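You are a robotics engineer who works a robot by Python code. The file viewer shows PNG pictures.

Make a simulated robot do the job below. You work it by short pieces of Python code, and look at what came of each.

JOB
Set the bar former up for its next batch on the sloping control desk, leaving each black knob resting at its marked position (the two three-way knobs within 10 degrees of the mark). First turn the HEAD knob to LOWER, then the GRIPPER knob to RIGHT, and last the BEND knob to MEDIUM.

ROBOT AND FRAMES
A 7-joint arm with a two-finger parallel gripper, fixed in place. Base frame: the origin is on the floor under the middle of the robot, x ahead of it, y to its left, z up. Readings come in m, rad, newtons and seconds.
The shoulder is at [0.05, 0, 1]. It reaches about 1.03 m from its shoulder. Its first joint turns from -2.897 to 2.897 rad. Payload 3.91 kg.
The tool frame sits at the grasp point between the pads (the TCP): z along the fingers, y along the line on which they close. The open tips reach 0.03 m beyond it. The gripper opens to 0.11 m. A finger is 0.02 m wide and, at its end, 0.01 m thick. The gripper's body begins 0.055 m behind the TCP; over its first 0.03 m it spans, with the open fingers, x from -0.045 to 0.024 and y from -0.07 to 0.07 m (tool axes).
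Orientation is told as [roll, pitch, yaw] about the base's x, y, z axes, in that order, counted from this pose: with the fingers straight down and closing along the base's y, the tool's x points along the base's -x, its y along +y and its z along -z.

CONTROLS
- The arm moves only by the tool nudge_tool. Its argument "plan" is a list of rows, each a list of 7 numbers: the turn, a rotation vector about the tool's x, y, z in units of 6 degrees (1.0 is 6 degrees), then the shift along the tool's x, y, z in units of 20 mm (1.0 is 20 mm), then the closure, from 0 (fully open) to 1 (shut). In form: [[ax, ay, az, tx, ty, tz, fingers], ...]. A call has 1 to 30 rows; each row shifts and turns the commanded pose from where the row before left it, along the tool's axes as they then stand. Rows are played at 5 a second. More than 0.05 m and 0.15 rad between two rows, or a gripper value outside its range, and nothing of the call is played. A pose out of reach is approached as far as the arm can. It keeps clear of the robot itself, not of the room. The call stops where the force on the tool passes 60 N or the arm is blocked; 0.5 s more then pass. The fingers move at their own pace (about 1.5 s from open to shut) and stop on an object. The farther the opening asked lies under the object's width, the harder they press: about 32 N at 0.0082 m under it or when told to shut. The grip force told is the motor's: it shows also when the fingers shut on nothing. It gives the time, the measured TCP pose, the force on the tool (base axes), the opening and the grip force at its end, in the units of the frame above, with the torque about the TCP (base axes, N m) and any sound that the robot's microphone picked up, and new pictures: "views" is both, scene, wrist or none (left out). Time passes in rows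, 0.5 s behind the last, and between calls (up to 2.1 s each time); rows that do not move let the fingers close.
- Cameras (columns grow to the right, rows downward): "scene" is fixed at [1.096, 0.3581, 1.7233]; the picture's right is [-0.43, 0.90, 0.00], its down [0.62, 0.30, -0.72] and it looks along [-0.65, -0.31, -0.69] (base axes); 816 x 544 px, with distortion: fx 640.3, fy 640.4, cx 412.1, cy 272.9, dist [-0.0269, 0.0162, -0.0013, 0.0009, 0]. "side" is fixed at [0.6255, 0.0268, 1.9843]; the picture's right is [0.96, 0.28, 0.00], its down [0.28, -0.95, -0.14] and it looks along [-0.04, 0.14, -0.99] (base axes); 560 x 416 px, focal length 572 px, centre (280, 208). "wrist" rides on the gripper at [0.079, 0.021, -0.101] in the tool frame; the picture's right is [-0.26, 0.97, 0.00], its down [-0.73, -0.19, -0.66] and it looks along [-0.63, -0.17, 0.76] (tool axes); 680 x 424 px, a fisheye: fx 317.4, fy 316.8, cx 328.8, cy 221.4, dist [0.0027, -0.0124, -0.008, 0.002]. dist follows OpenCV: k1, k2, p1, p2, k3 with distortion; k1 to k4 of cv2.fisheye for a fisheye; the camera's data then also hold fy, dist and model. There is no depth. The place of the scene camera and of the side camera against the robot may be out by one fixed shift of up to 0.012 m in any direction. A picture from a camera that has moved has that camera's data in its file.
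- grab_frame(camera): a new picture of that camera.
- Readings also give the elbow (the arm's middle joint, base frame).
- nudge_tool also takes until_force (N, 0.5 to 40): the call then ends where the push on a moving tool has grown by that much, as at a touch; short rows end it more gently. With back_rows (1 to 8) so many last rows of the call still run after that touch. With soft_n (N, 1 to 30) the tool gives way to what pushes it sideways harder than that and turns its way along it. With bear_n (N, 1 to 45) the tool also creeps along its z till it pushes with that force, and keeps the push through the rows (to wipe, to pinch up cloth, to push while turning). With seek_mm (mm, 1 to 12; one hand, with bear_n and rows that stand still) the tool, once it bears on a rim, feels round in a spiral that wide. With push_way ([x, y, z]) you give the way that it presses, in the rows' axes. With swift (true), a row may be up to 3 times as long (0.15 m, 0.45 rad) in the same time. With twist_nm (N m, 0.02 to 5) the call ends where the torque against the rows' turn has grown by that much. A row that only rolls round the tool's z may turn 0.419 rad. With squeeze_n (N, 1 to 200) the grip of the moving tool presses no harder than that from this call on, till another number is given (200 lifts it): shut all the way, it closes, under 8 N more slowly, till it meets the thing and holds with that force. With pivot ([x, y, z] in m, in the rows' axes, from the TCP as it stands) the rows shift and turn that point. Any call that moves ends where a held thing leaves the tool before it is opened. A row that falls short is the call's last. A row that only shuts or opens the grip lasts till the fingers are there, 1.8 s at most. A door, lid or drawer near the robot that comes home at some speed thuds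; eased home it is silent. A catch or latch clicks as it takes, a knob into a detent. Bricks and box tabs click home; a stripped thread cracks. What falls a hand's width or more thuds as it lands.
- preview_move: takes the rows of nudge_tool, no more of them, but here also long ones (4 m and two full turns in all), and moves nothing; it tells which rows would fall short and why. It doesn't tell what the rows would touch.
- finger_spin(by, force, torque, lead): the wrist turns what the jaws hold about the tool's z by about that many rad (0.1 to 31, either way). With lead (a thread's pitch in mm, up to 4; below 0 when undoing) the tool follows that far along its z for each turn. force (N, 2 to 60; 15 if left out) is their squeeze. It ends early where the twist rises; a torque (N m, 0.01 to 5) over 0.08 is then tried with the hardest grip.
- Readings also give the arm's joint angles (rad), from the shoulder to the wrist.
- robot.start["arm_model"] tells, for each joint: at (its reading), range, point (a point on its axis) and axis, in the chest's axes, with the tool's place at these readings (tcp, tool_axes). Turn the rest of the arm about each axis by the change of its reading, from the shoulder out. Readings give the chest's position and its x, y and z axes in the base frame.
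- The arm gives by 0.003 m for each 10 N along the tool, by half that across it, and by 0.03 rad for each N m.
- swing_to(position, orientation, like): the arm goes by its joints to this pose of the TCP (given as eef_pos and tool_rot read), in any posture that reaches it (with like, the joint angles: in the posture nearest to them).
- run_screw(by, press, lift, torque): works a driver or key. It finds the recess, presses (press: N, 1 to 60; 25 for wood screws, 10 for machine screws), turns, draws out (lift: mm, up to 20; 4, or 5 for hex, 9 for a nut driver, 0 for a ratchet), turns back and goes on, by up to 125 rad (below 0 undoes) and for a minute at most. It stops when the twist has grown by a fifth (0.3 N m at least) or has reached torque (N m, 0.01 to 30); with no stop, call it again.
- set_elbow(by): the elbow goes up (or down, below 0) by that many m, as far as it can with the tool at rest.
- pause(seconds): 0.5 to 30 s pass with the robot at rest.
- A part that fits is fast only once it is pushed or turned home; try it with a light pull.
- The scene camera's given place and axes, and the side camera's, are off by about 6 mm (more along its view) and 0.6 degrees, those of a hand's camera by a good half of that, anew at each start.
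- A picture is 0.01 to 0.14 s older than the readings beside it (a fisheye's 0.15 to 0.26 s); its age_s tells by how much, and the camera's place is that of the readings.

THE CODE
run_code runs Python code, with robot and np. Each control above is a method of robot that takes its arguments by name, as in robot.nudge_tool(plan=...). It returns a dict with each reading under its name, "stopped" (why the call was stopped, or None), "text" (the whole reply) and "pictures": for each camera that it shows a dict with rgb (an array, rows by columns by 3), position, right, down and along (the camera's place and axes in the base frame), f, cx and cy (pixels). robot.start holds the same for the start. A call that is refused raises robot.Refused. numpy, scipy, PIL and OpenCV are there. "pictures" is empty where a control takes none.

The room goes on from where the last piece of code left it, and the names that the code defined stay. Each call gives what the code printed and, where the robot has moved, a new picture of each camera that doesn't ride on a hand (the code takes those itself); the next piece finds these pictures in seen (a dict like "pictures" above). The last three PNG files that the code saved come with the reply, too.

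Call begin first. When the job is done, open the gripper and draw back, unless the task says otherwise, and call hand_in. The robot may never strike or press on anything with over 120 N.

Request:
begin()

```text
The code runs in /workdir/runs/start0.
time_s: 0.0
eef_pos: [0.4518, -0.038, 1.3538]
tool_rot: [0.0, -0.001, -0.001]
contact_force: [0.3, 0.0, 0.2]
ft_torque: [0.02, 0.01, 0.02]
grip_width: 0.1098
grip_force: 0.1
joint angles: [0.082, -0.037, -0.01, 1.354, 0.0, 1.824, -0.093]
elbow: [0.073, -0.0017, 1.4209]
chest position: [-0.0004, -0.0004, 0.999]
chest axes: [[1.0, 0.0, 0.0], [0.0, 1.0, 0.0], [0.0, 0.0, 1.0]]
at 0 s; pictures: scene, side
```

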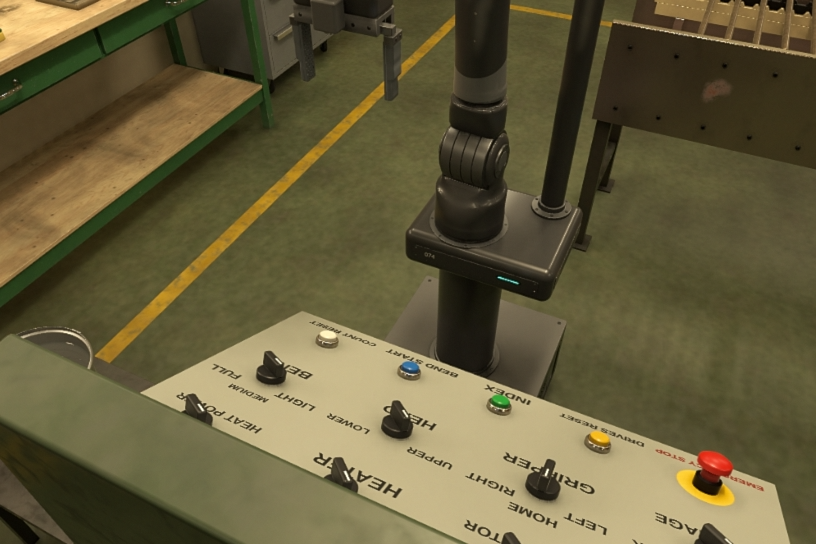

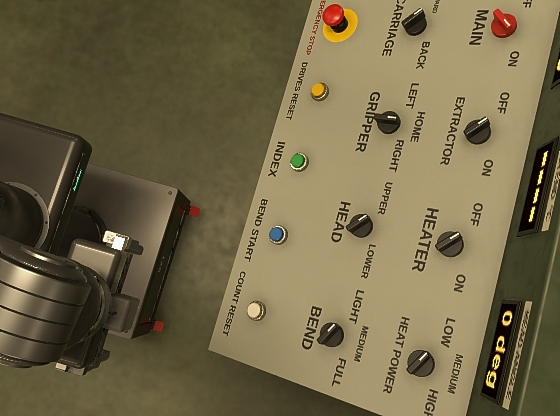

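```python
from PIL import Image
print(robot.start.keys())
print(robot.start['text'])
print(robot.start['arm_model'])
for k,v in robot.start['pictures'].items():
    print(k,{a:b for a,b in v.items() if a!='rgb'})
w=robot.grab_frame(camera='wrist')
print(w.keys(), w.get('text'))
for k,v in w['pictures'].items():
    print(k,{a:b for a,b in v.items() if a!='rgb'})
Image.fromarray(w['pictures']['wrist']['rgb']).save('w.png')
Image.fromarray(robot.start['pictures']['side']['rgb']).crop((200,0,560,416)).rotate(90,expand=True).resize((416*3,360*3),Image.LANCZOS).save('s.png')
Image.fromarray(robot.start['pictures']['scene']['rgb']).crop((150,290,800,544)).resize((1625,635),Image.LANCZOS).save('c.png')
```

```text
dict_keys(['stopped', 'text', 'time_s', 'eef_pos', 'tool_rot', 'contact_force', 'ft_torque', 'grip_width', 'grip_force', 'joint angles', 'elbow', 'chest position', 'chest axes', 'pictures', 'arm_model'])
time_s: 0.0
eef_pos: [0.4518, -0.038, 1.3538]
tool_rot: [0.0, -0.001, -0.001]
contact_force: [0.3, 0.0, 0.2]
ft_torque: [0.02, 0.01, 0.02]
grip_width: 0.1098
grip_force: 0.1
joint angles: [0.082, -0.037, -0.01, 1.354, 0.0, 1.824, -0.093]
elbow: [0.073, -0.0017, 1.4209]
chest position: [-0.0004, -0.0004, 0.999]
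chest axes: [[1.0, 0.0, 0.0], [0.0, 1.0, 0.0], [0.0, 0.0, 1.0]]
{'at': [0.08133, -0.03648, -0.01117, 1.35472, -0.00052, 1.82335, -0.09268], 'range': [[-2.86234, 2.86234], [-1.46608, 2.05949], [-2.56563, 2.56563], [0.03491, 2.56563], [-2.86234, 2.86234], [-2.00713, 2.00713], [-3.00197, 3.00197]], 'point': [[0.05, 0.0, -0.1798], [0.05, 0.0, 0.0002], [0.0454, 0.0003, 0.1262], [0.0741, -0.0024, 0.4214], [0.1876, -0.013, 0.4917], [0.4498, -0.0374, 0.5597], [0.4499, -0.0374, 0.4897]], 'axis': [[0.0, 0.0, -1.0], [0.0813, 0.9967, 0.0], [-0.0364, 0.0029, 0.9993], [0.0925, 0.9957, 0.0004], [0.9641, -0.0896, 0.2499], [0.0926, 0.9957, 0.0], [0.0001, 0.0, -1.0]], 'slides': [False, False, False, False, False, False, False], 'tcp': [0.4499, -0.0374, 0.3547], 'tool_axes': [[-1.0, 0.0, -0.0001], [0.0, 1.0, 0.0], [0.0001, 0.0, -1.0]]}
scene {'position': array([1.096 , 0.3581, 1.7233]), 'right': array([-0.4282,  0.9037,  0.    ]), 'down': array([ 0.6248,  0.296 , -0.7225]), 'along': array([-0.653 , -0.3094, -0.6913]), 'f': 640.3, 'cx': 412.1, 'cy': 272.9, 'fy': 640.4, 'dist': array([-0.0269,  0.0162, -0.0013,  0.0009,  0.    ]), 'model': 'radial', 'age_s': 0.131}
wrist {'position': array([ 0.3718, -0.0151,  1.4554]), 'right': array([0.2568, 0.9665, 0.0015]), 'down': array([ 0.7292, -0.1947,  0.656 ]), 'along': array([ 0.6342, -0.1673, -0.7548]), 'f': 317.4, 'cx': 328.8, 'cy': 221.4, 'fy': 316.8, 'dist': array([ 0.0027, -0.0124, -0.008 ,  0.002 ]), 'model': 'fisheye', 'age_s': 0.219}
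side {'position': array([0.6255, 0.0268, 1.9843]), 'right': array([0.9603, 0.2791, 0.    ]), 'down': array([ 0.2762, -0.9502, -0.1441]), 'along': array([-0.0402,  0.1384, -0.9896]), 'f': 571.5, 'cx': 280.0, 'cy': 208.0, 'age_s': 0.121}
dict_keys(['stopped', 'text', 'taken', 'pictures']) taken
wrist {'position': array([ 0.3718, -0.0151,  1.4554]), 'right': array([0.2568, 0.9665, 0.0015]), 'down': array([ 0.7292, -0.1947,  0.656 ]), 'along': array([ 0.6342, -0.1673, -0.7548]), 'f': 317.4, 'cx': 328.8, 'cy': 221.4, 'fy': 316.8, 'dist': array([ 0.0027, -0.0124, -0.008 ,  0.002 ]), 'model': 'fisheye', 'age_s': 0.219}
at 0 s; pictures: w.png, s.png, c.png
```

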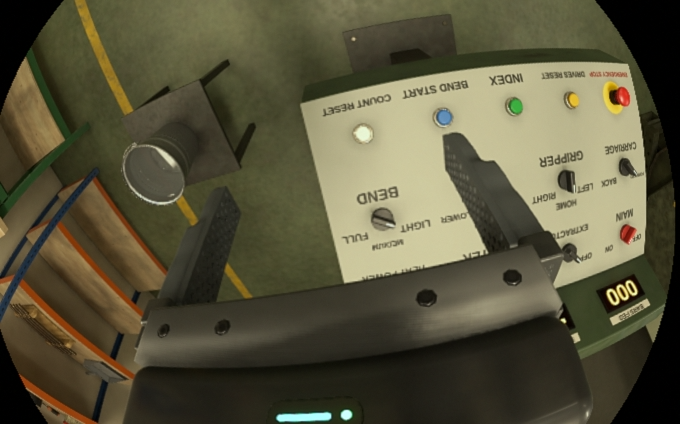

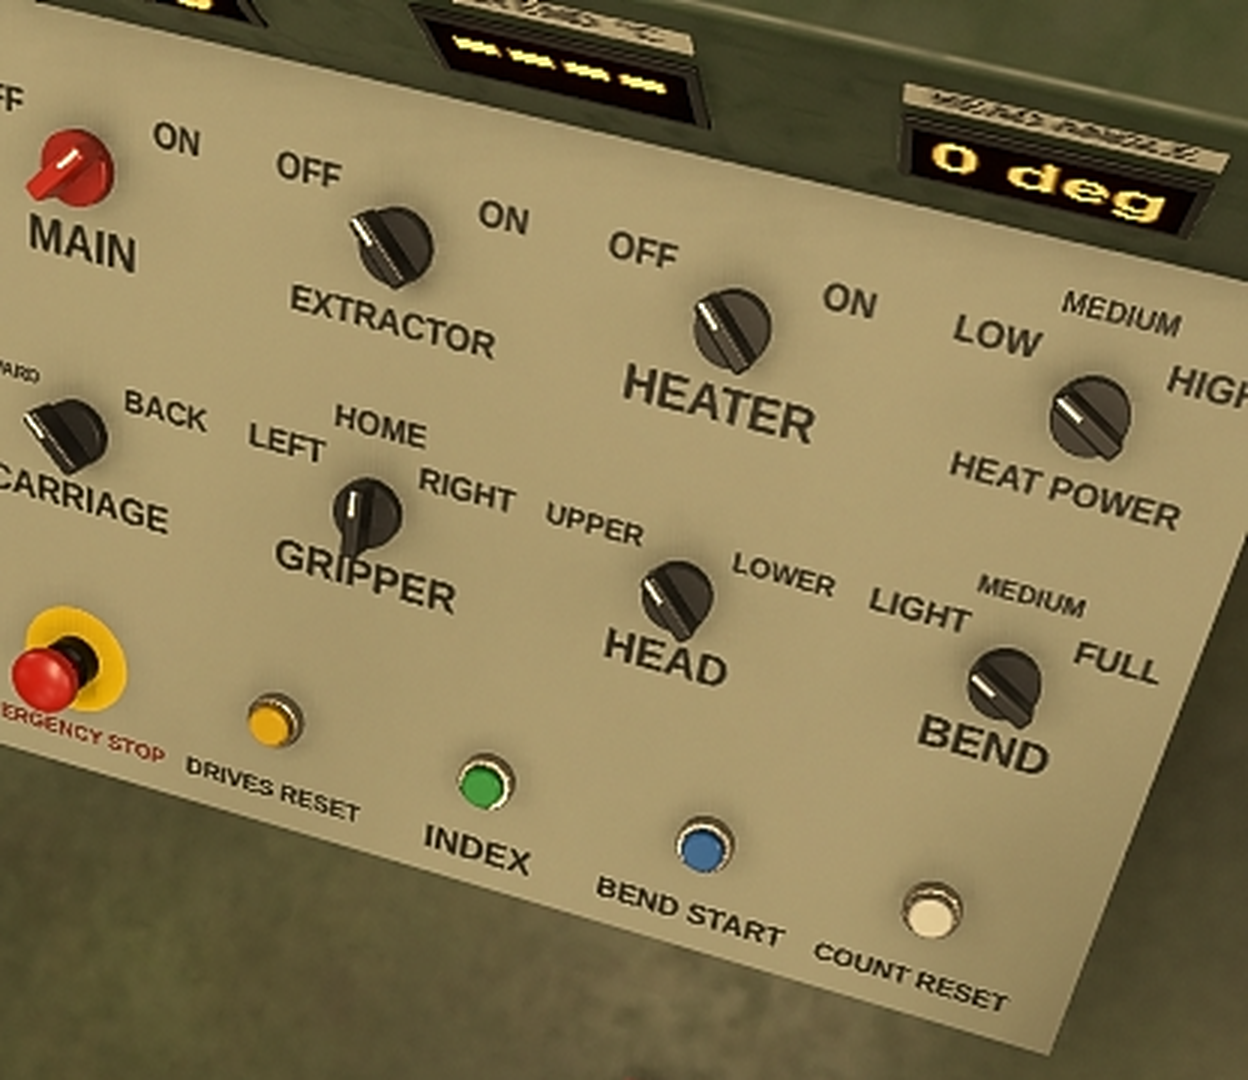

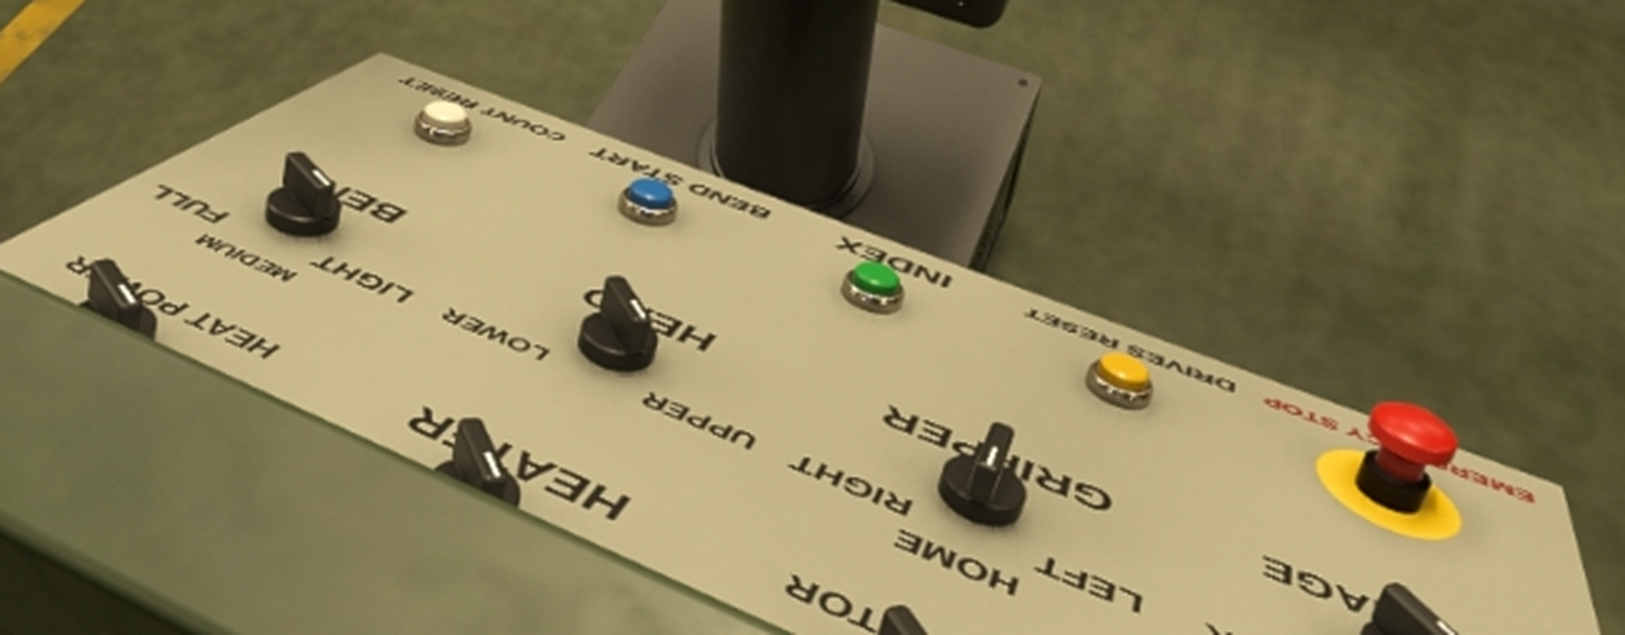

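```python
import cv2
from scipy.spatial.transform import Rotation as Rot
def ray(p,u,v):
    K=np.array([[p['f'],0,p['cx']],[0,p.get('fy',p['f']),p['cy']],[0,0,1.]])
    pt=np.array([[[u,v]]],float)
    if p.get('model')=='fisheye':
        x=cv2.fisheye.undistortPoints(pt,K,np.array(p['dist'],float).reshape(4,1))[0,0]
    elif 'dist' in p:
        x=cv2.undistortPoints(pt,K,np.array(p['dist'],float))[0,0]
    else:
        x=np.array([(u-p['cx'])/p['f'],(v-p['cy'])/p['f']])
    d=x[0]*p['right']+x[1]*p['down']+p['along']
    return np.array(p['position']),d/np.linalg.norm(d)
def proj(p,X):
    X=np.atleast_2d(X).astype(float)
    Rm=np.array([p['right'],p['down'],p['along']])
    c=(X-p['position'])@Rm.T
    fy=p.get('fy',p['f'])
    if p.get('model')=='fisheye':
        r=np.hypot(c[:,0],c[:,1]); th=np.arctan2(r,c[:,2]); k=p['dist']
        td=th*(1+k[0]*th**2+k[1]*th**4+k[2]*th**6+k[3]*th**8)
        s=td/np.maximum(r,1e-12)
        return np.c_[p['f']*c[:,0]*s+p['cx'],fy*c[:,1]*s+p['cy']]
    x=c[:,0]/c[:,2];y=c[:,1]/c[:,2]
    if 'dist' in p:
        k1,k2,p1,p2,k3=p['dist'];r2=x*x+y*y;f=1+k1*r2+k2*r2**2+k3*r2**3
        x,y=x*f+2*p1*x*y+p2*(r2+2*x*x),y*f+p1*(r2+2*y*y)+2*p2*x*y
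    return np.c_[p['f']*x+p['cx'],fy*y+p['cy']]
def tri(rs):
    A=np.zeros((3,3));b=np.zeros(3)
    for o,d in rs:
        M=np.eye(3)-np.outer(d,d);A+=M;b+=M@o
    X=np.linalg.solve(A,b)
    return X,[round(float(np.linalg.norm(np.cross(X-o,d))),4) for o,d in rs]
SC=robot.start['pictures']['scene'];SD=robot.start['pictures']['side'];W0=w['pictures']['wrist']
def sd(u,v): return ray(SD,560-v/3-.5,u/3-.5)
def sc(u,v): return ray(SC,150+u/2.5-.5,290+v/2.5-.5)
pts={'white':[sd(933,917),sc(444,112),ray(W0,363,133)],
'blue':[sd(703,851),sc(650,190),ray(W0,444,117)],
'green':[sd(483,788),sc(877,274),ray(W0,516,105)],
'yellow':[sd(270,725),sc(1124,367),ray(W0,574,99)],
'estop':[sd(44,679),sc(1413,426),ray(W0,624,97)],
'corner':[sd(1050,1055),sc(381,53),ray(W0,302,102)],
'bendmark':[sd(984,686),sc(320,178)],
'headmark':[sd(654,594),sc(638,307)],
'gripmark':[sd(353,504),sc(993,456)],
'heatermark':[sd(708,315),sc(491,463)],
'hpmark':[sd(1070,411),sc(126,290)],
'MEDIUM':[sd(1031,597),sc(245,257),ray(W0,388,245)],
'LIGHT':[sd(920,611),sc(361,279),ray(W0,416,226)],
'FULL':[sd(1117,663),sc(190,203),ray(W0,355,237)],
'LOWER':[sd(783,574),sc(496,335)],
'UPPER':[sd(595,524),sc(698,421)],
'RIGHT':[sd(467,491),sc(850,485),ray(W0,544,197)],
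'HOME':[sd(380,427),sc(956,562),ray(W0,566,206)],
'LEFT':[sd(287,443),sc(1088,585),ray(W0,586,187)],
'INDEX':[sd(477,850),sc(893,262),ray(W0,506,79)],
}
P={}
for k,r in pts.items():
    X,e=tri(r);P[k]=X;print(k,X.round(4),e, tri(r[:2])[0].round(4))
Q=np.array([tri(pts[k][:2])[0] for k in ['corner','MEDIUM','LIGHT','FULL','LOWER','UPPER','RIGHT','HOME','LEFT','INDEX']])
c=Q.mean(0);U,S,Vt=np.linalg.svd(Q-c);n=Vt[2]*np.sign(Vt[2][2]);print(c,n,S,np.degrees(np.arccos(n[2])))
for k in pts: print(k,round((tri(pts[k][:2])[0]-c)@n,4))
```

```text
white [ 0.5904 -0.0178  1.0051] [0.0022, 0.0025, 0.0023] [ 0.5929 -0.017   1.0103]
blue [0.5898 0.1159 1.004 ] [0.0032, 0.002, 0.0019] [0.5923 0.117  1.0097]
green [0.5883 0.2503 1.0018] [0.0038, 0.0019, 0.0025] [0.5912 0.2508 1.0092]
yellow [0.5883 0.3855 1.0008] [0.0044, 0.0023, 0.003] [0.5917 0.3848 1.0097]
estop [0.578  0.5196 1.0227] [0.0047, 0.0028, 0.0042] [0.5809 0.5179 1.0322]
corner [ 0.5314 -0.1047  0.9588] [0.0012, 0.003, 0.0039] [ 0.5332 -0.1056  0.962 ]
bendmark [ 0.7163 -0.0054  1.0951] [0.0016, 0.0016] [ 0.7163 -0.0054  1.0951]
headmark [0.7171 0.1708 1.0963] [0.0016, 0.0016] [0.7171 0.1708 1.0963]
gripmark [0.7208 0.3412 1.0972] [0.0013, 0.0013] [0.7208 0.3412 1.0972]
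heatermark [0.8456 0.1716 1.1648] [0.0018, 0.0018] [0.8456 0.1716 1.1648]
hpmark [ 0.8428 -0.005   1.1645] [0.0015, 0.0015] [ 0.8428 -0.005   1.1645]
MEDIUM [ 0.766  -0.0162  1.0818] [0.0018, 0.0034, 0.0026] [ 0.7673 -0.0158  1.0865]
LIGHT [0.7459 0.0362 1.0702] [0.0018, 0.0036, 0.0028] [0.7474 0.0362 1.0749]
FULL [ 0.7452 -0.0684  1.0695] [0.0027, 0.0035, 0.0031] [ 0.7471 -0.0669  1.0765]
LOWER [0.7473 0.1109 1.0753] [0.0016, 0.0016] [0.7473 0.1109 1.0753]
UPPER [0.7472 0.2155 1.0749] [0.0018, 0.0018] [0.7472 0.2155 1.0749]
RIGHT [0.7447 0.2889 1.0669] [0.0039, 0.0029, 0.0022] [0.7467 0.2886 1.0741]
HOME [0.7657 0.3414 1.0801] [0.0038, 0.0017, 0.0026] [0.7663 0.3417 1.085 ]
LEFT [0.7443 0.3962 1.0663] [0.0039, 0.0031, 0.0023] [0.7465 0.3946 1.0735]
INDEX [0.5516 0.2505 0.9673] [0.004, 0.0015, 0.003] [0.5534 0.2515 0.9729]
[0.71024427 0.14507496 1.05557734] [-0.46810024  0.00273628  0.88367114] [0.53981469 0.28849343 0.00137609] 27.911568172862342
white 0.0144
blue 0.0146
green 0.015
yellow 0.0156
estop 0.041
corner -0.0005
bendmark 0.0317
headmark 0.0329
gripmark 0.0324
heatermark 0.0333
hpmark 0.0338
MEDIUM 0.0002
LIGHT -0.0006
FULL 0.0006
LOWER 0.0001
UPPER -0.0
RIGHT -0.0003
HOME 0.0003
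LEFT -0.0004
INDEX 0.0006
at 0 s; pictures: none, as the robot has not moved
```

```python
n0=np.array([-np.sin(np.radians(28)),0,np.cos(np.radians(28))]); up0=np.array([n0[2],0,-n0[0]]); rt0=np.array([0,-1.,0])
c0=c.copy()
def rect(p,C,half=0.08,res=0.0004,up=None,rt=None,grid=True):
    up=up0 if up is None else up; rt=rt0 if rt is None else rt
    N=int(round(2*half/res))
    a=(np.arange(N)-(N-1)/2)*res
    A,B=np.meshgrid(a,-a)
    X=C+A.reshape(-1,1)*rt+B.reshape(-1,1)*up
    uv=proj(p,X).reshape(N,N,2).astype(np.float32)
    im=cv2.remap(np.ascontiguousarray(p['rgb']),uv[...,0],uv[...,1],cv2.INTER_CUBIC)
    if grid:
        m=N//2
        for s in (-1,1):
            cv2.line(im,(m+s*3,m),(m+s*8,m),(255,0,0),1);cv2.line(im,(m,m+s*3),(m,m+s*8),(255,0,0),1)
    return im
def onplane(r,C,nn=None):
    nn=n0 if nn is None else nn
    o,d=r;return o+d*((C-o)@nn)/(d@nn)
K0={}
for k,uv in {'BEND':(1005,683),'HEAD':(678,596),'GRIP':(367,513)}.items():
    K0[k]=onplane(sd(*uv),c0+0.008*n0)-0.008*n0; print(k,K0[k])
rows=[]
for h in (0,0.033):
    rows.append(np.hstack([rect(SD,K0[k]+h*n0,0.09) for k in ('GRIP','HEAD','BEND')]))
Image.fromarray(np.vstack(rows)).save('r.png')
```

```text
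BEND [ 0.72585189 -0.01487648  1.06387606]
HEAD [0.72494425 0.16358039 1.06339346]
GRIP [0.72416103 0.34291417 1.06297702]
at 0 s; pictures: r.png
```

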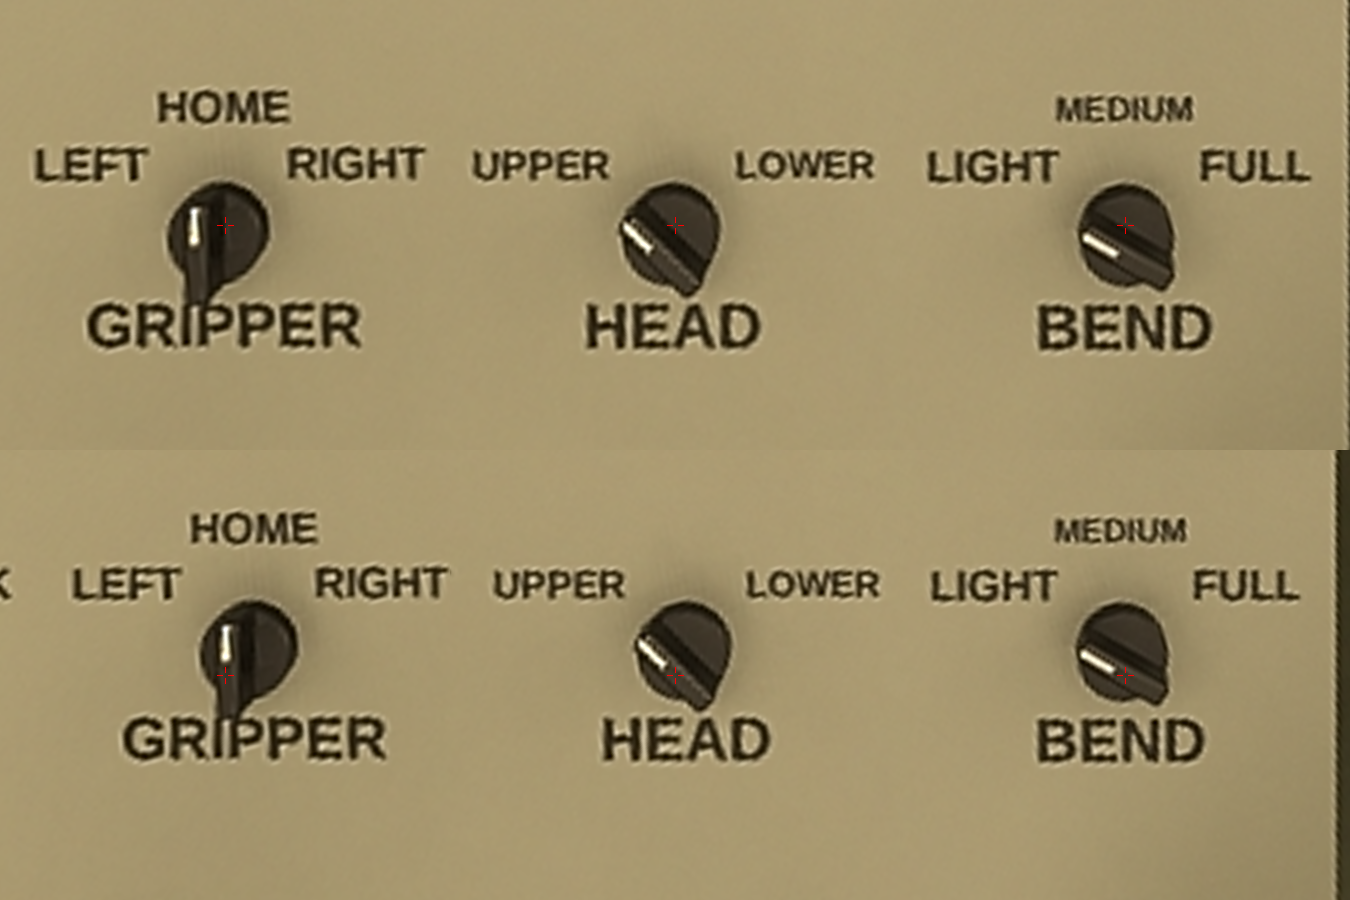

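```python
R0=np.diag([-1.,1,-1])
last=robot.start
def pose(r=None):
    r=last if r is None else r
    return np.array(r['eef_pos']),Rot.from_euler('xyz',r['tool_rot']).as_matrix()@R0
def Rk(th,nn=None,up=None):
    nn=n0 if nn is None else nn; up=up0 if up is None else up
    rt=np.cross(up,nn)
    t=np.radians(th);d=np.cos(t)*up+np.sin(t)*rt
    x=-d;z=-nn;return np.c_[x,np.cross(z,x),z]
def rows_to(p1,R1,g,step=0.025,astep=0.1,frm=None):
    p,R=pose() if frm is None else frm
    rv=Rot.from_matrix(R.T@R1).as_rotvec()
    N=int(max(1,np.ceil(np.linalg.norm(p1-p)/step),np.ceil(np.linalg.norm(rv)/astep)))
    rows=[];Rc=R.copy()
    for i in range(N):
        t=Rc.T@((p1-p)/N)
        rows.append(list(rv/N/np.radians(6))+list(t/0.02)+[g])
        Rc=Rc@Rot.from_rotvec(rv/N).as_matrix()
    return [[float(x) for x in r] for r in rows]
def show(r):
    print({k:r.get(k) for k in ['stopped','time_s','eef_pos','tool_rot','contact_force','ft_torque','grip_width','grip_force']})
def go(p1,R1,g,step=0.025,astep=0.1,**kw):
    global last
    last=robot.nudge_tool(plan=rows_to(p1,R1,g,step,astep),**kw)
    p,R=pose();show(last)
    print(' err mm',((p-p1)*1000).round(1),'deg',np.degrees(Rot.from_matrix(R1.T@R).as_rotvec()).round(2))
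    return last
def wrist():
    return robot.grab_frame(camera='wrist')['pictures']['wrist']
print(np.cross(up0,n0))
tgt=K0['HEAD']+0.16*n0
rows=rows_to(tgt,Rk(0),0)
print(len(rows),robot.preview_move(plan=rows)['text'])
go(tgt,Rk(0),0)
print(last['text'])
robot.pause(seconds=0.5)
W1=wrist();Image.fromarray(W1['rgb']).resize((1360,848),Image.LANCZOS).save('w.png')
```

```text
[ 0. -1.  0.]
13 every row is in reach
{'stopped': None, 'time_s': 3.1, 'eef_pos': [0.6463, 0.1631, 1.2061], 'tool_rot': [-0.003, -0.485, 0.003], 'contact_force': [-0.1, 0.1, -0.8], 'ft_torque': [-0.02, 0.01, -0.01], 'grip_width': 0.1098, 'grip_force': 0.2}
 err mm [-3.5 -0.5  1.4] deg [ 0.09  0.21 -0.15]
time_s: 3.1
eef_pos: [0.6463, 0.1631, 1.2061]
tool_rot: [-0.003, -0.485, 0.003]
contact_force: [-0.1, 0.1, -0.8]
ft_torque: [-0.02, 0.01, -0.01]
grip_width: 0.1098
grip_force: 0.2
joint angles: [-0.178, 0.209, 0.169, 1.503, -0.23, 0.983, 0.415]
elbow: [0.1686, 0.0294, 1.4039]
joints allow a turn about the tool's z of: [2.618, -3.491]
chest position: [-0.0004, -0.0004, 0.999]
chest axes: [[1.0, 0.0, 0.0], [0.0, 1.0, 0.0], [0.0, 0.0, 1.0]]
at 4 s; pictures: scene, side, w.png
```

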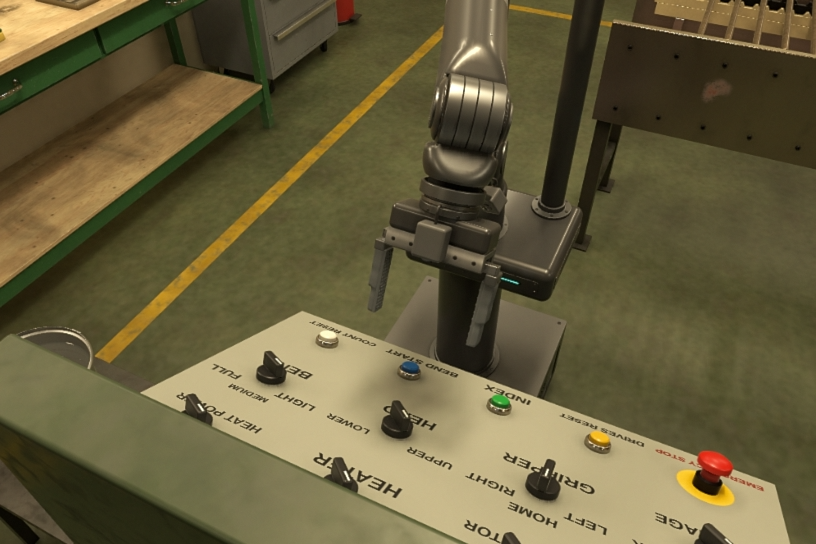

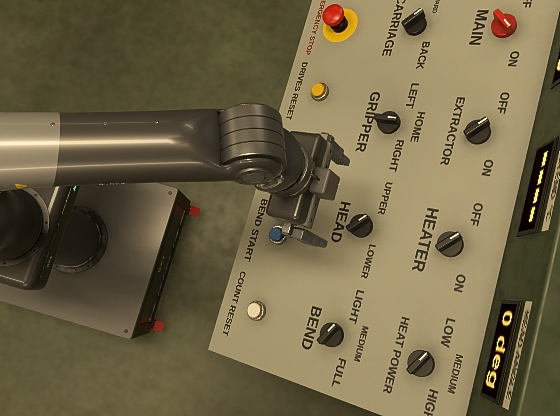

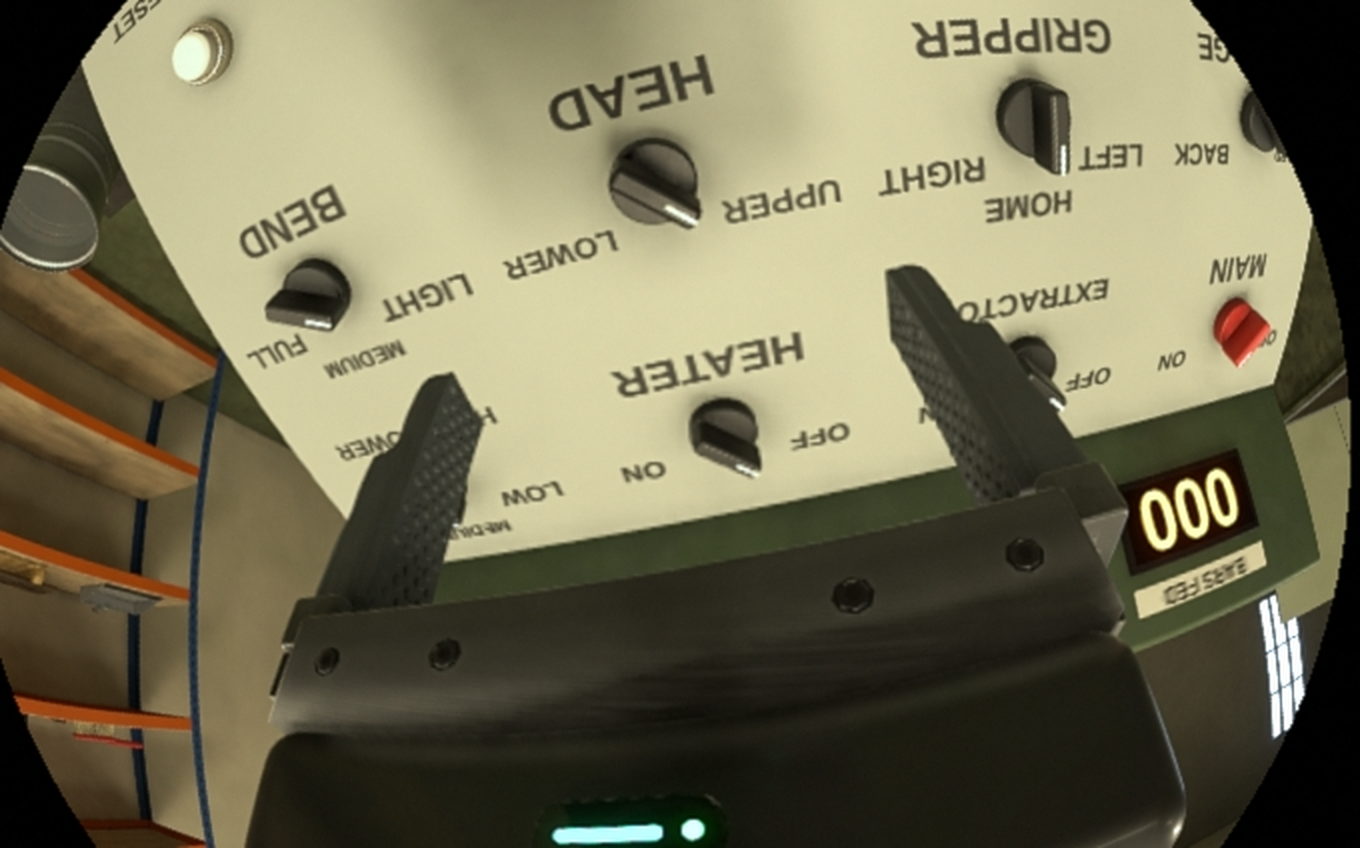

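```python
views=[]
def snap(name=None):
    global last
    last=robot.pause(seconds=0.6)
    p=wrist();p['pose']=pose();views.append(p);print('view',len(views)-1,last['eef_pos'],last['tool_rot'])
    return p
snap()
for k,h,th in [('HEAD',0.16,45),('GRIP',0.15,30),('GRIP',0.11,0),('HEAD',0.11,0),('BEND',0.11,0),('BEND',0.11,-60),('HEAD',0.11,-45)]:
    go(K0[k]+h*n0,Rk(th),0);snap()
ims=[np.hstack([rect(v,K0['HEAD'],0.09,0.0005) for v in views[i:i+4]]) for i in (0,4)]
Image.fromarray(np.vstack(ims)).save('r.png')
Image.fromarray(views[-1]['rgb']).resize((1360,848),Image.LANCZOS).save('w.png')
```

```text
view 0 [0.6465, 0.1629, 1.206] [-0.001, -0.488, 0.001]
{'stopped': None, 'time_s': 6.3, 'eef_pos': [0.6517, 0.166, 1.2035], 'tool_rot': [0.364, -0.336, -0.851], 'contact_force': [1.1, -0.2, -0.5], 'ft_torque': [0.0, 0.03, -0.02], 'grip_width': 0.1098, 'grip_force': 0.0}
 err mm [ 1.9  2.4 -1.2] deg [-0.18  0.06  0.23]
view 1 [0.6519, 0.166, 1.204] [0.364, -0.336, -0.85]
{'stopped': None, 'time_s': 8.8, 'eef_pos': [0.6532, 0.3421, 1.1951], 'tool_rot': [0.257, -0.421, -0.582], 'contact_force': [0.0, 1.1, 0.0], 'ft_torque': [-0.03, 0.02, 0.01], 'grip_width': 0.1098, 'grip_force': 0.0}
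 err mm [-0.5 -0.8 -0.3] deg [ 0.23 -0.17  0.11]
view 2 [0.6531, 0.3417, 1.1951] [0.259, -0.421, -0.579]
{'stopped': None, 'time_s': 11.2, 'eef_pos': [0.6714, 0.343, 1.1596], 'tool_rot': [0.0, -0.488, 0.0], 'contact_force': [1.0, -0.4, -0.5], 'ft_torque': [0.02, 0.05, -0.04], 'grip_width': 0.1098, 'grip_force': 0.1}
 err mm [-1.1  0.1 -0.5] deg [0.   0.04 0.  ]
view 3 [0.6713, 0.3429, 1.1595] [0.0, -0.486, -0.002]
{'stopped': None, 'time_s': 13.8, 'eef_pos': [0.6745, 0.1627, 1.1607], 'tool_rot': [0.002, -0.488, -0.002], 'contact_force': [0.5, -0.9, 0.8], 'ft_torque': [0.02, 0.01, -0.02], 'grip_width': 0.1098, 'grip_force': 0.0}
 err mm [ 1.2 -0.9  0.2] deg [-0.06  0.04  0.1 ]
view 4 [0.6745, 0.1628, 1.1608] [0.0, -0.486, -0.002]
{'stopped': None, 'time_s': 16.4, 'eef_pos': [0.6749, -0.0145, 1.1607], 'tool_rot': [0.002, -0.486, -0.002], 'contact_force': [-0.6, -0.4, -0.9], 'ft_torque': [0.03, -0.03, 0.0], 'grip_width': 0.1098, 'grip_force': 0.0}
 err mm [ 0.7  0.4 -0.3] deg [-0.06  0.15  0.1 ]
view 5 [0.6749, -0.0144, 1.1608] [0.0, -0.486, -0.002]
{'stopped': None, 'time_s': 19.6, 'eef_pos': [0.6735, -0.0141, 1.1616], 'tool_rot': [-0.438, -0.241, 1.105], 'contact_force': [0.0, 0.2, -0.4], 'ft_torque': [0.01, 0.0, -0.01], 'grip_width': 0.1098, 'grip_force': 0.0}
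 err mm [-0.7  0.8  0.6] deg [ 0.29 -0.34 -0.19]
view 6 [0.6736, -0.0143, 1.1612] [-0.438, -0.241, 1.105]
{'stopped': None, 'time_s': 22.2, 'eef_pos': [0.6724, 0.1648, 1.1609], 'tool_rot': [-0.36, -0.338, 0.849], 'contact_force': [0.6, -0.2, -0.2], 'ft_torque': [0.0, 0.03, 0.01], 'grip_width': 0.1098, 'grip_force': 0.1}
 err mm [-0.9  1.2  0.4] deg [-0.01 -0.01 -0.08]
view 7 [0.6721, 0.1649, 1.1604] [-0.36, -0.338, 0.851]
at 23 s; pictures: scene, side, r.png, w.png
```

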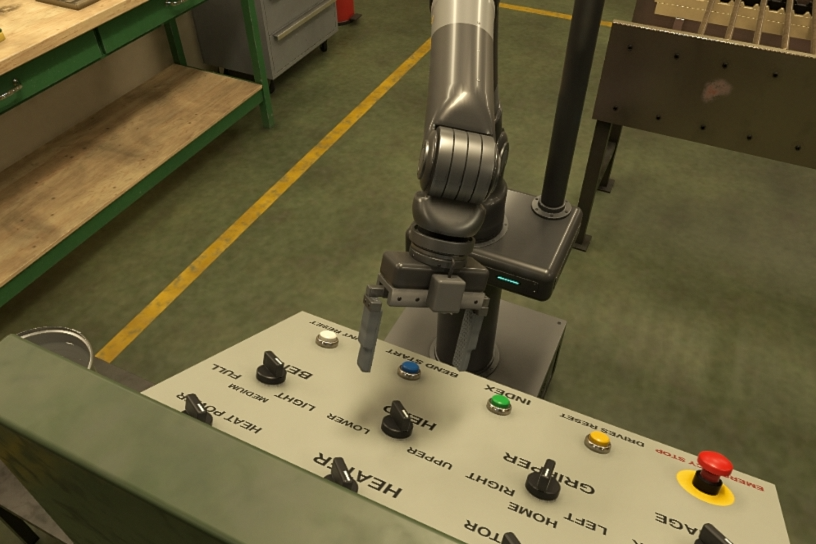

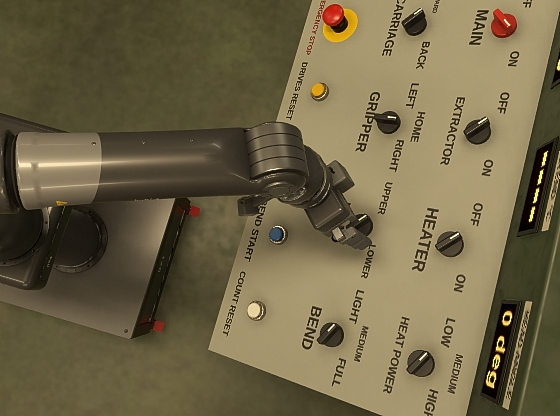

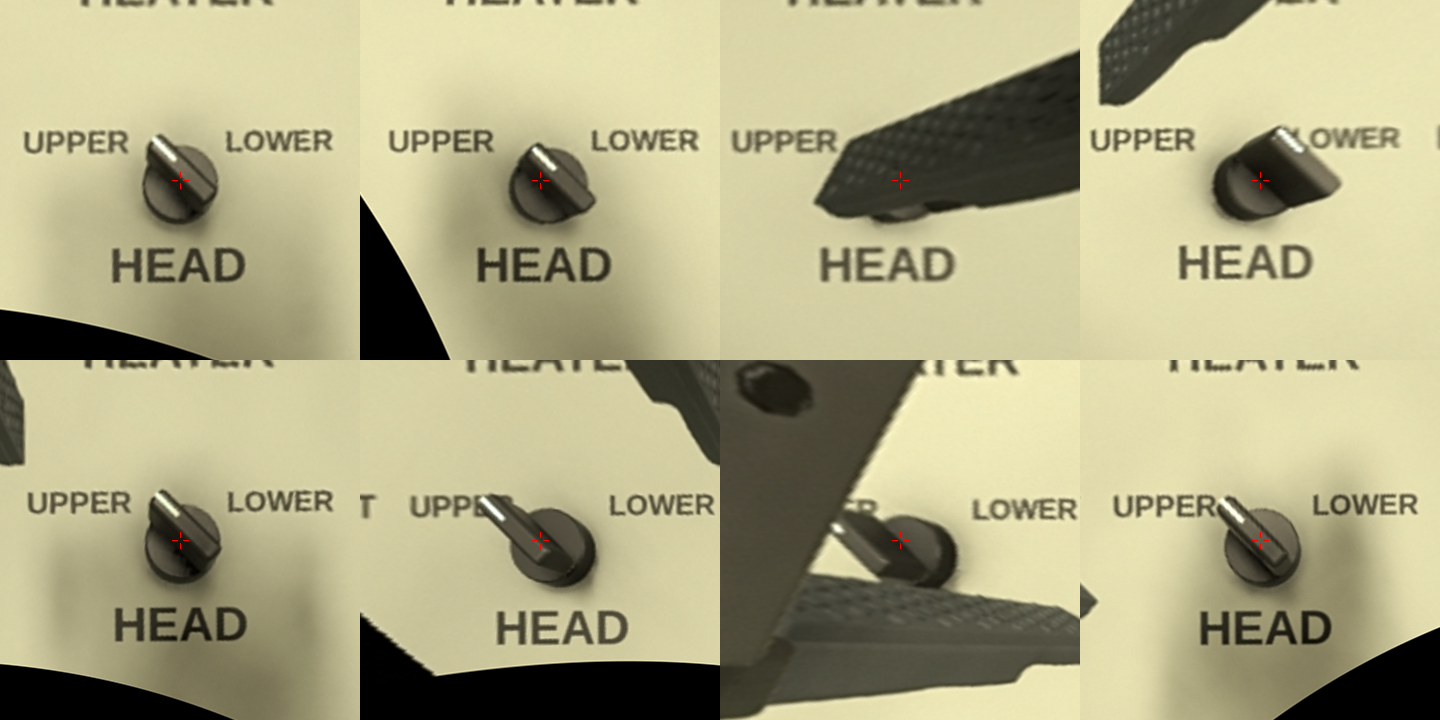

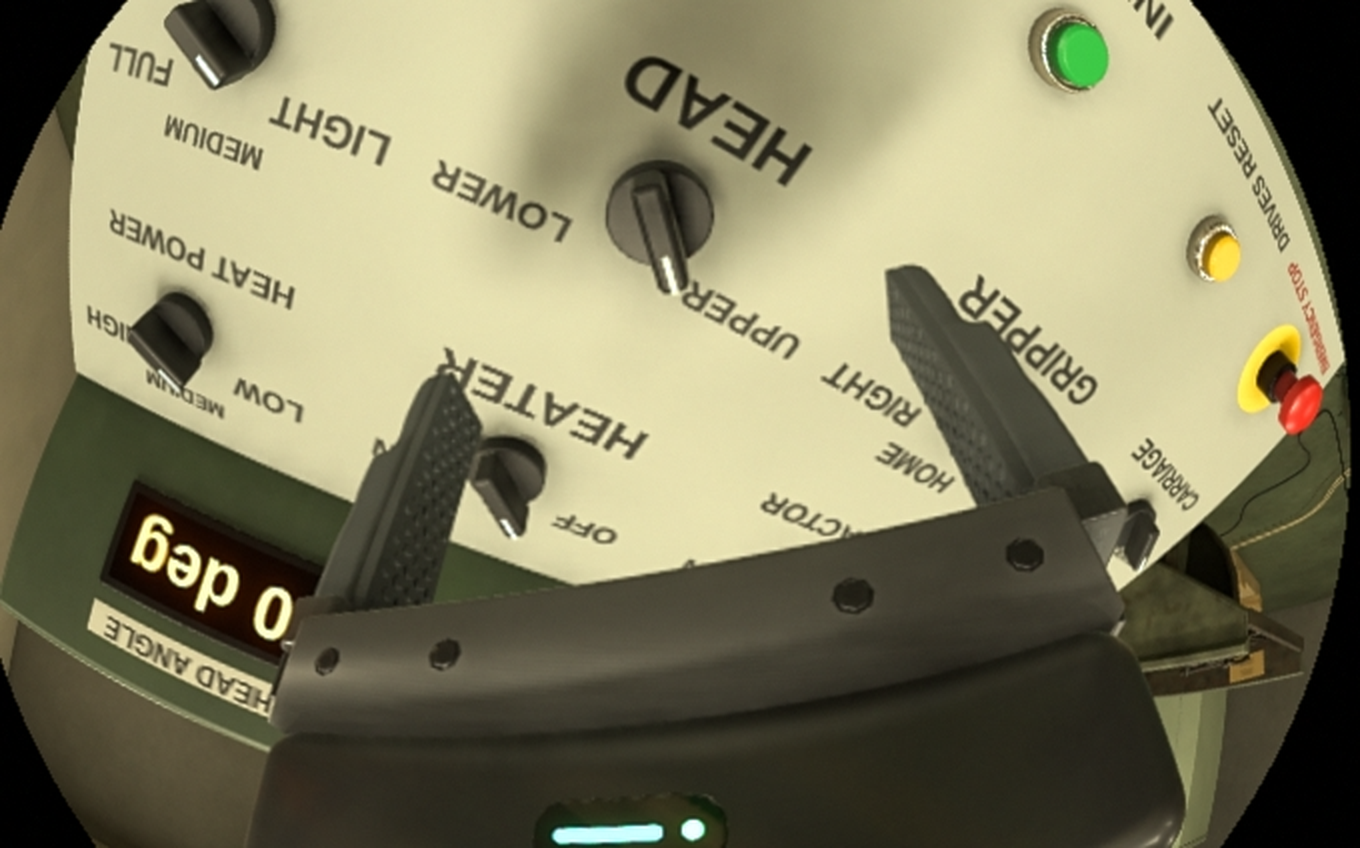

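```python
from scipy.optimize import least_squares
lab={'HEAD':(665,657),'BEND':(983,745),'GRIPPER':(365,576),'UPPER':(595,524),'LOWER':(783,574),'LIGHT':(920,611),'MEDIUM':(1031,597),'FULL':(1117,663),'RIGHT':(467,491),'HOME':(380,427),'LEFT':(287,443),'HEATER':(719,403),'EXTR':(392,322),'HP':(1065,490),'INDEX':(477,850),'BS':(690,912),'CR':(910,977),'DR':(272,789),'OFF2':(643,251),'ON2':(849,301),'LOW':(997,336),'BACK':(165,411),'CARR':(85,497)}
L={k:onplane(sd(*v),c0) for k,v in lab.items()}
res=0.0005
def gray(im): 
    g=cv2.cvtColor(im,cv2.COLOR_RGB2GRAY).astype(np.float32)
    return g/(cv2.GaussianBlur(g,(0,0),15)+1)
def match(v,k,Cg,up=None,rt=None):
    up=up0 if up is None else up; rt=rt0 if rt is None else rt
    T=gray(rect(SD,L[k],0.06,res,grid=False))
    hw=62 if k in('HEAD','BEND','INDEX','UPPER','LOWER','LIGHT','RIGHT','HOME','MEDIUM') else (80 if k in('GRIPPER','HEATER','EXTR','HP','BS','CR','DR','CARR') else 48)
    hh=22
    T=T[120-hh:120+hh,120-hw:120+hw]
    I=gray(rect(v,Cg,0.07,res,up,rt,grid=False))
    s=34
    I=I[140-hh-s:140+hh+s,140-hw-s:140+hw+s]
    M=cv2.matchTemplate(I,T,cv2.TM_CCOEFF_NORMED)
    _,mx,_,(x,y)=cv2.minMaxLoc(M)
    if x in(0,2*s) or y in(0,2*s): return 0,None
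    dx=0.5*(M[y,x-1]-M[y,x+1])/(M[y,x-1]-2*M[y,x]+M[y,x+1]);dy=0.5*(M[y-1,x]-M[y+1,x])/(M[y-1,x]-2*M[y,x]+M[y+1,x])
    X=Cg+(x+dx-s)*res*rt-(y+dy-s)*res*up
    return mx,proj(v,X)[0]
W0['pose']=pose(robot.start)
allv=views+[W0]
obs=[]
for i,v in enumerate(allv):
    for k in L:
        sc_,uv=match(v,k,L[k]-0.010*n0-0.003*up0)
        if sc_>0.72 and 0<uv[0]<680 and 0<uv[1]<424: obs.append((i,k,uv,sc_))
print(len(obs),[sum(o[0]==i for o in obs) for i in range(len(allv))])
def corr(v,he):
    Rm=np.array([v['right'],v['down'],v['along']]).T
    q=dict(v);q['position']=v['position']+Rm@he[:3]
    R2=Rm@Rot.from_rotvec(he[3:]).as_matrix()
    q['right'],q['down'],q['along']=R2.T
    return q
keys=sorted({o[1] for o in obs})
def plane(x):
    Rr=Rot.from_rotvec(x[1]*up0+x[2]*rt0).as_matrix()
    return c0+x[0]*n0,Rr@n0,Rr@up0,Rr@rt0
def resid(x):
    C,nn,u,r=plane(x);he=x[3:9];cv=[corr(v,he) for v in allv]
    out=[]
    for i,k,uv,s in obs:
        j=keys.index(k);X=C+x[9+2*j]*r+x[10+2*j]*u
        out+=list(proj(cv[i],X)[0]-uv)
    return np.r_[out,he[:3]/0.004*.5,he[3:]/0.007*.5]
x0=np.r_[-0.01,0,0,np.zeros(6),np.ravel([[(L[k]-c0)@rt0,(L[k]-c0)@up0] for k in keys])]
sol=least_squares(resid,x0,loss='soft_l1',f_scale=0.7,x_scale=0.001)
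x=sol.x;print(x[:9].round(4));r_=resid(x)[:-6];print('rms',np.sqrt((r_**2).mean()),np.median(abs(r_)))
C1,n1,up1,rt1=plane(x);HE=x[3:9];print(C1,n1,np.degrees(np.arccos(n1[2])))
L1={k:C1+x[9+2*j]*rt1+x[10+2*j]*up1 for j,k in enumerate(keys)}
for k in keys: print(k,L1[k].round(4),((L1[k]-L[k])*1000).round(1),sum(o[1]==k for o in obs))
```

```text
122 [17, 13, 13, 14, 17, 12, 9, 15, 12]
[-0.0147 -0.001   0.0036 -0.0019 -0.0071 -0.0007 -0.009  -0.0021  0.0085]
rms 0.7184960839378903 0.3608126417455608
[0.71715565 0.14507496 1.04257894] [-0.47261321  0.00101847  0.88126938] 28.204131442205092
BACK [0.7497 0.4682 1.0597] [  4.5  -2.  -14.5] 4
BEND [ 0.6918 -0.0186  1.0292] [  2.   -4.3 -15.5] 7
BS [0.5551 0.1161 0.9557] [  1.8  -3.  -16.4] 4
CARR [0.6939 0.5161 1.0297] [  4.7  -2.  -14.7] 3
CR [ 0.5542 -0.0195  0.9554] [  0.5  -4.5 -17. ] 3
DR [0.5567 0.3843 0.9562] [  4.4  -3.8 -15.3] 1
EXTR [0.8196 0.3408 1.0973] [  3.9  -2.6 -14.4] 5
FULL [ 0.7484 -0.071   1.0596] [  1.8  -4.8 -15.3] 7
GRIPPER [0.6924 0.3409 1.0291] [  3.9  -2.2 -15. ] 6
HEAD [0.6926 0.1617 1.0294] [  2.9  -3.4 -15.2] 7
HEATER [0.8199 0.1606 1.0976] [  3.1  -3.9 -14.6] 6
HOME [0.7693 0.3412 1.0703] [  3.9  -2.5 -14.6] 5
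HP [ 0.8194 -0.0198  1.0976] [  2.1  -5.4 -14.9] 5
INDEX [0.5547 0.2518 0.9554] [  2.4  -1.8 -16.3] 3
LEFT [0.7495 0.3942 1.0596] [  4.   -2.2 -14.7] 5
LIGHT [0.7487 0.0333 1.0596] [  2.4  -4.4 -15.1] 8
LOW [0.8767 0.0336 1.1283] [  2.9  -5.  -14.3] 6
LOWER [0.7491 0.1082 1.0598] [  2.7  -4.  -15. ] 6
MEDIUM [ 0.7685 -0.0193  1.0703] [  2.1  -4.8 -15.1] 8
OFF2 [0.8768 0.2137 1.1281] [  3.5  -3.7 -14.1] 7
ON2 [0.8767 0.1085 1.1282] [  3.3  -3.5 -14.1] 3
RIGHT [0.7493 0.2877 1.0596] [  3.6  -2.6 -14.8] 7
UPPER [0.7495 0.2141 1.0598] [  3.2  -3.  -14.9] 6
at 23 s; pictures: none, as the robot has not moved
```

```python
cv_=[corr(v,HE) for v in allv]
K1={}
for k,l in {'HEAD':'HEAD','BEND':'BEND','GRIP':'GRIPPER'}.items():
    K1[k]=L1[l]+((K0[k]-L[l])@up0)*up1+((K0[k]-L[l])@rt0)*rt1*0; print(k,K1[k].round(4),(K0[k]-L[l])@up0,(K0[k]-L[l])@rt0)
ims=[np.hstack([rect(cv_[i],K1['HEAD']+h*n1,0.03,0.0002,up1,rt1) for i in (0,1,3,5,7)]) for h in (0.0,0.010,0.033)]
Image.fromarray(np.vstack(ims)).save('r.png')
v=cv_[7];p,R=v['pose'];im=cv2.resize(v['rgb'],None,fx=3,fy=3,interpolation=cv2.INTER_CUBIC)
for vv,col in((v,(255,0,0)),(allv[7],(0,0,255))):
  for s in(-1,1):
    for xx in(-0.01,0.01):
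      for yy in (0.055,0.065):
        for zz in (0.03,):
            uv=(proj(vv,p+R@np.array([xx,s*yy,zz]))[0]+.5)*3
            cv2.circle(im,tuple(int(a) for a in uv),3,col,-1)
Image.fromarray(im[300:1000,450:1750]).save('w.png')
```

```text
HEAD [0.7278 0.1617 1.0483] 0.039934656711156424 0.0014390824760922571
BEND [ 0.7278 -0.0186  1.0485] 0.040847992445685974 0.0006599070935226214
GRIP [0.728  0.3409 1.0481] 0.040362413669686695 0.00016268049673606733
at 23 s; pictures: r.png, w.png
```

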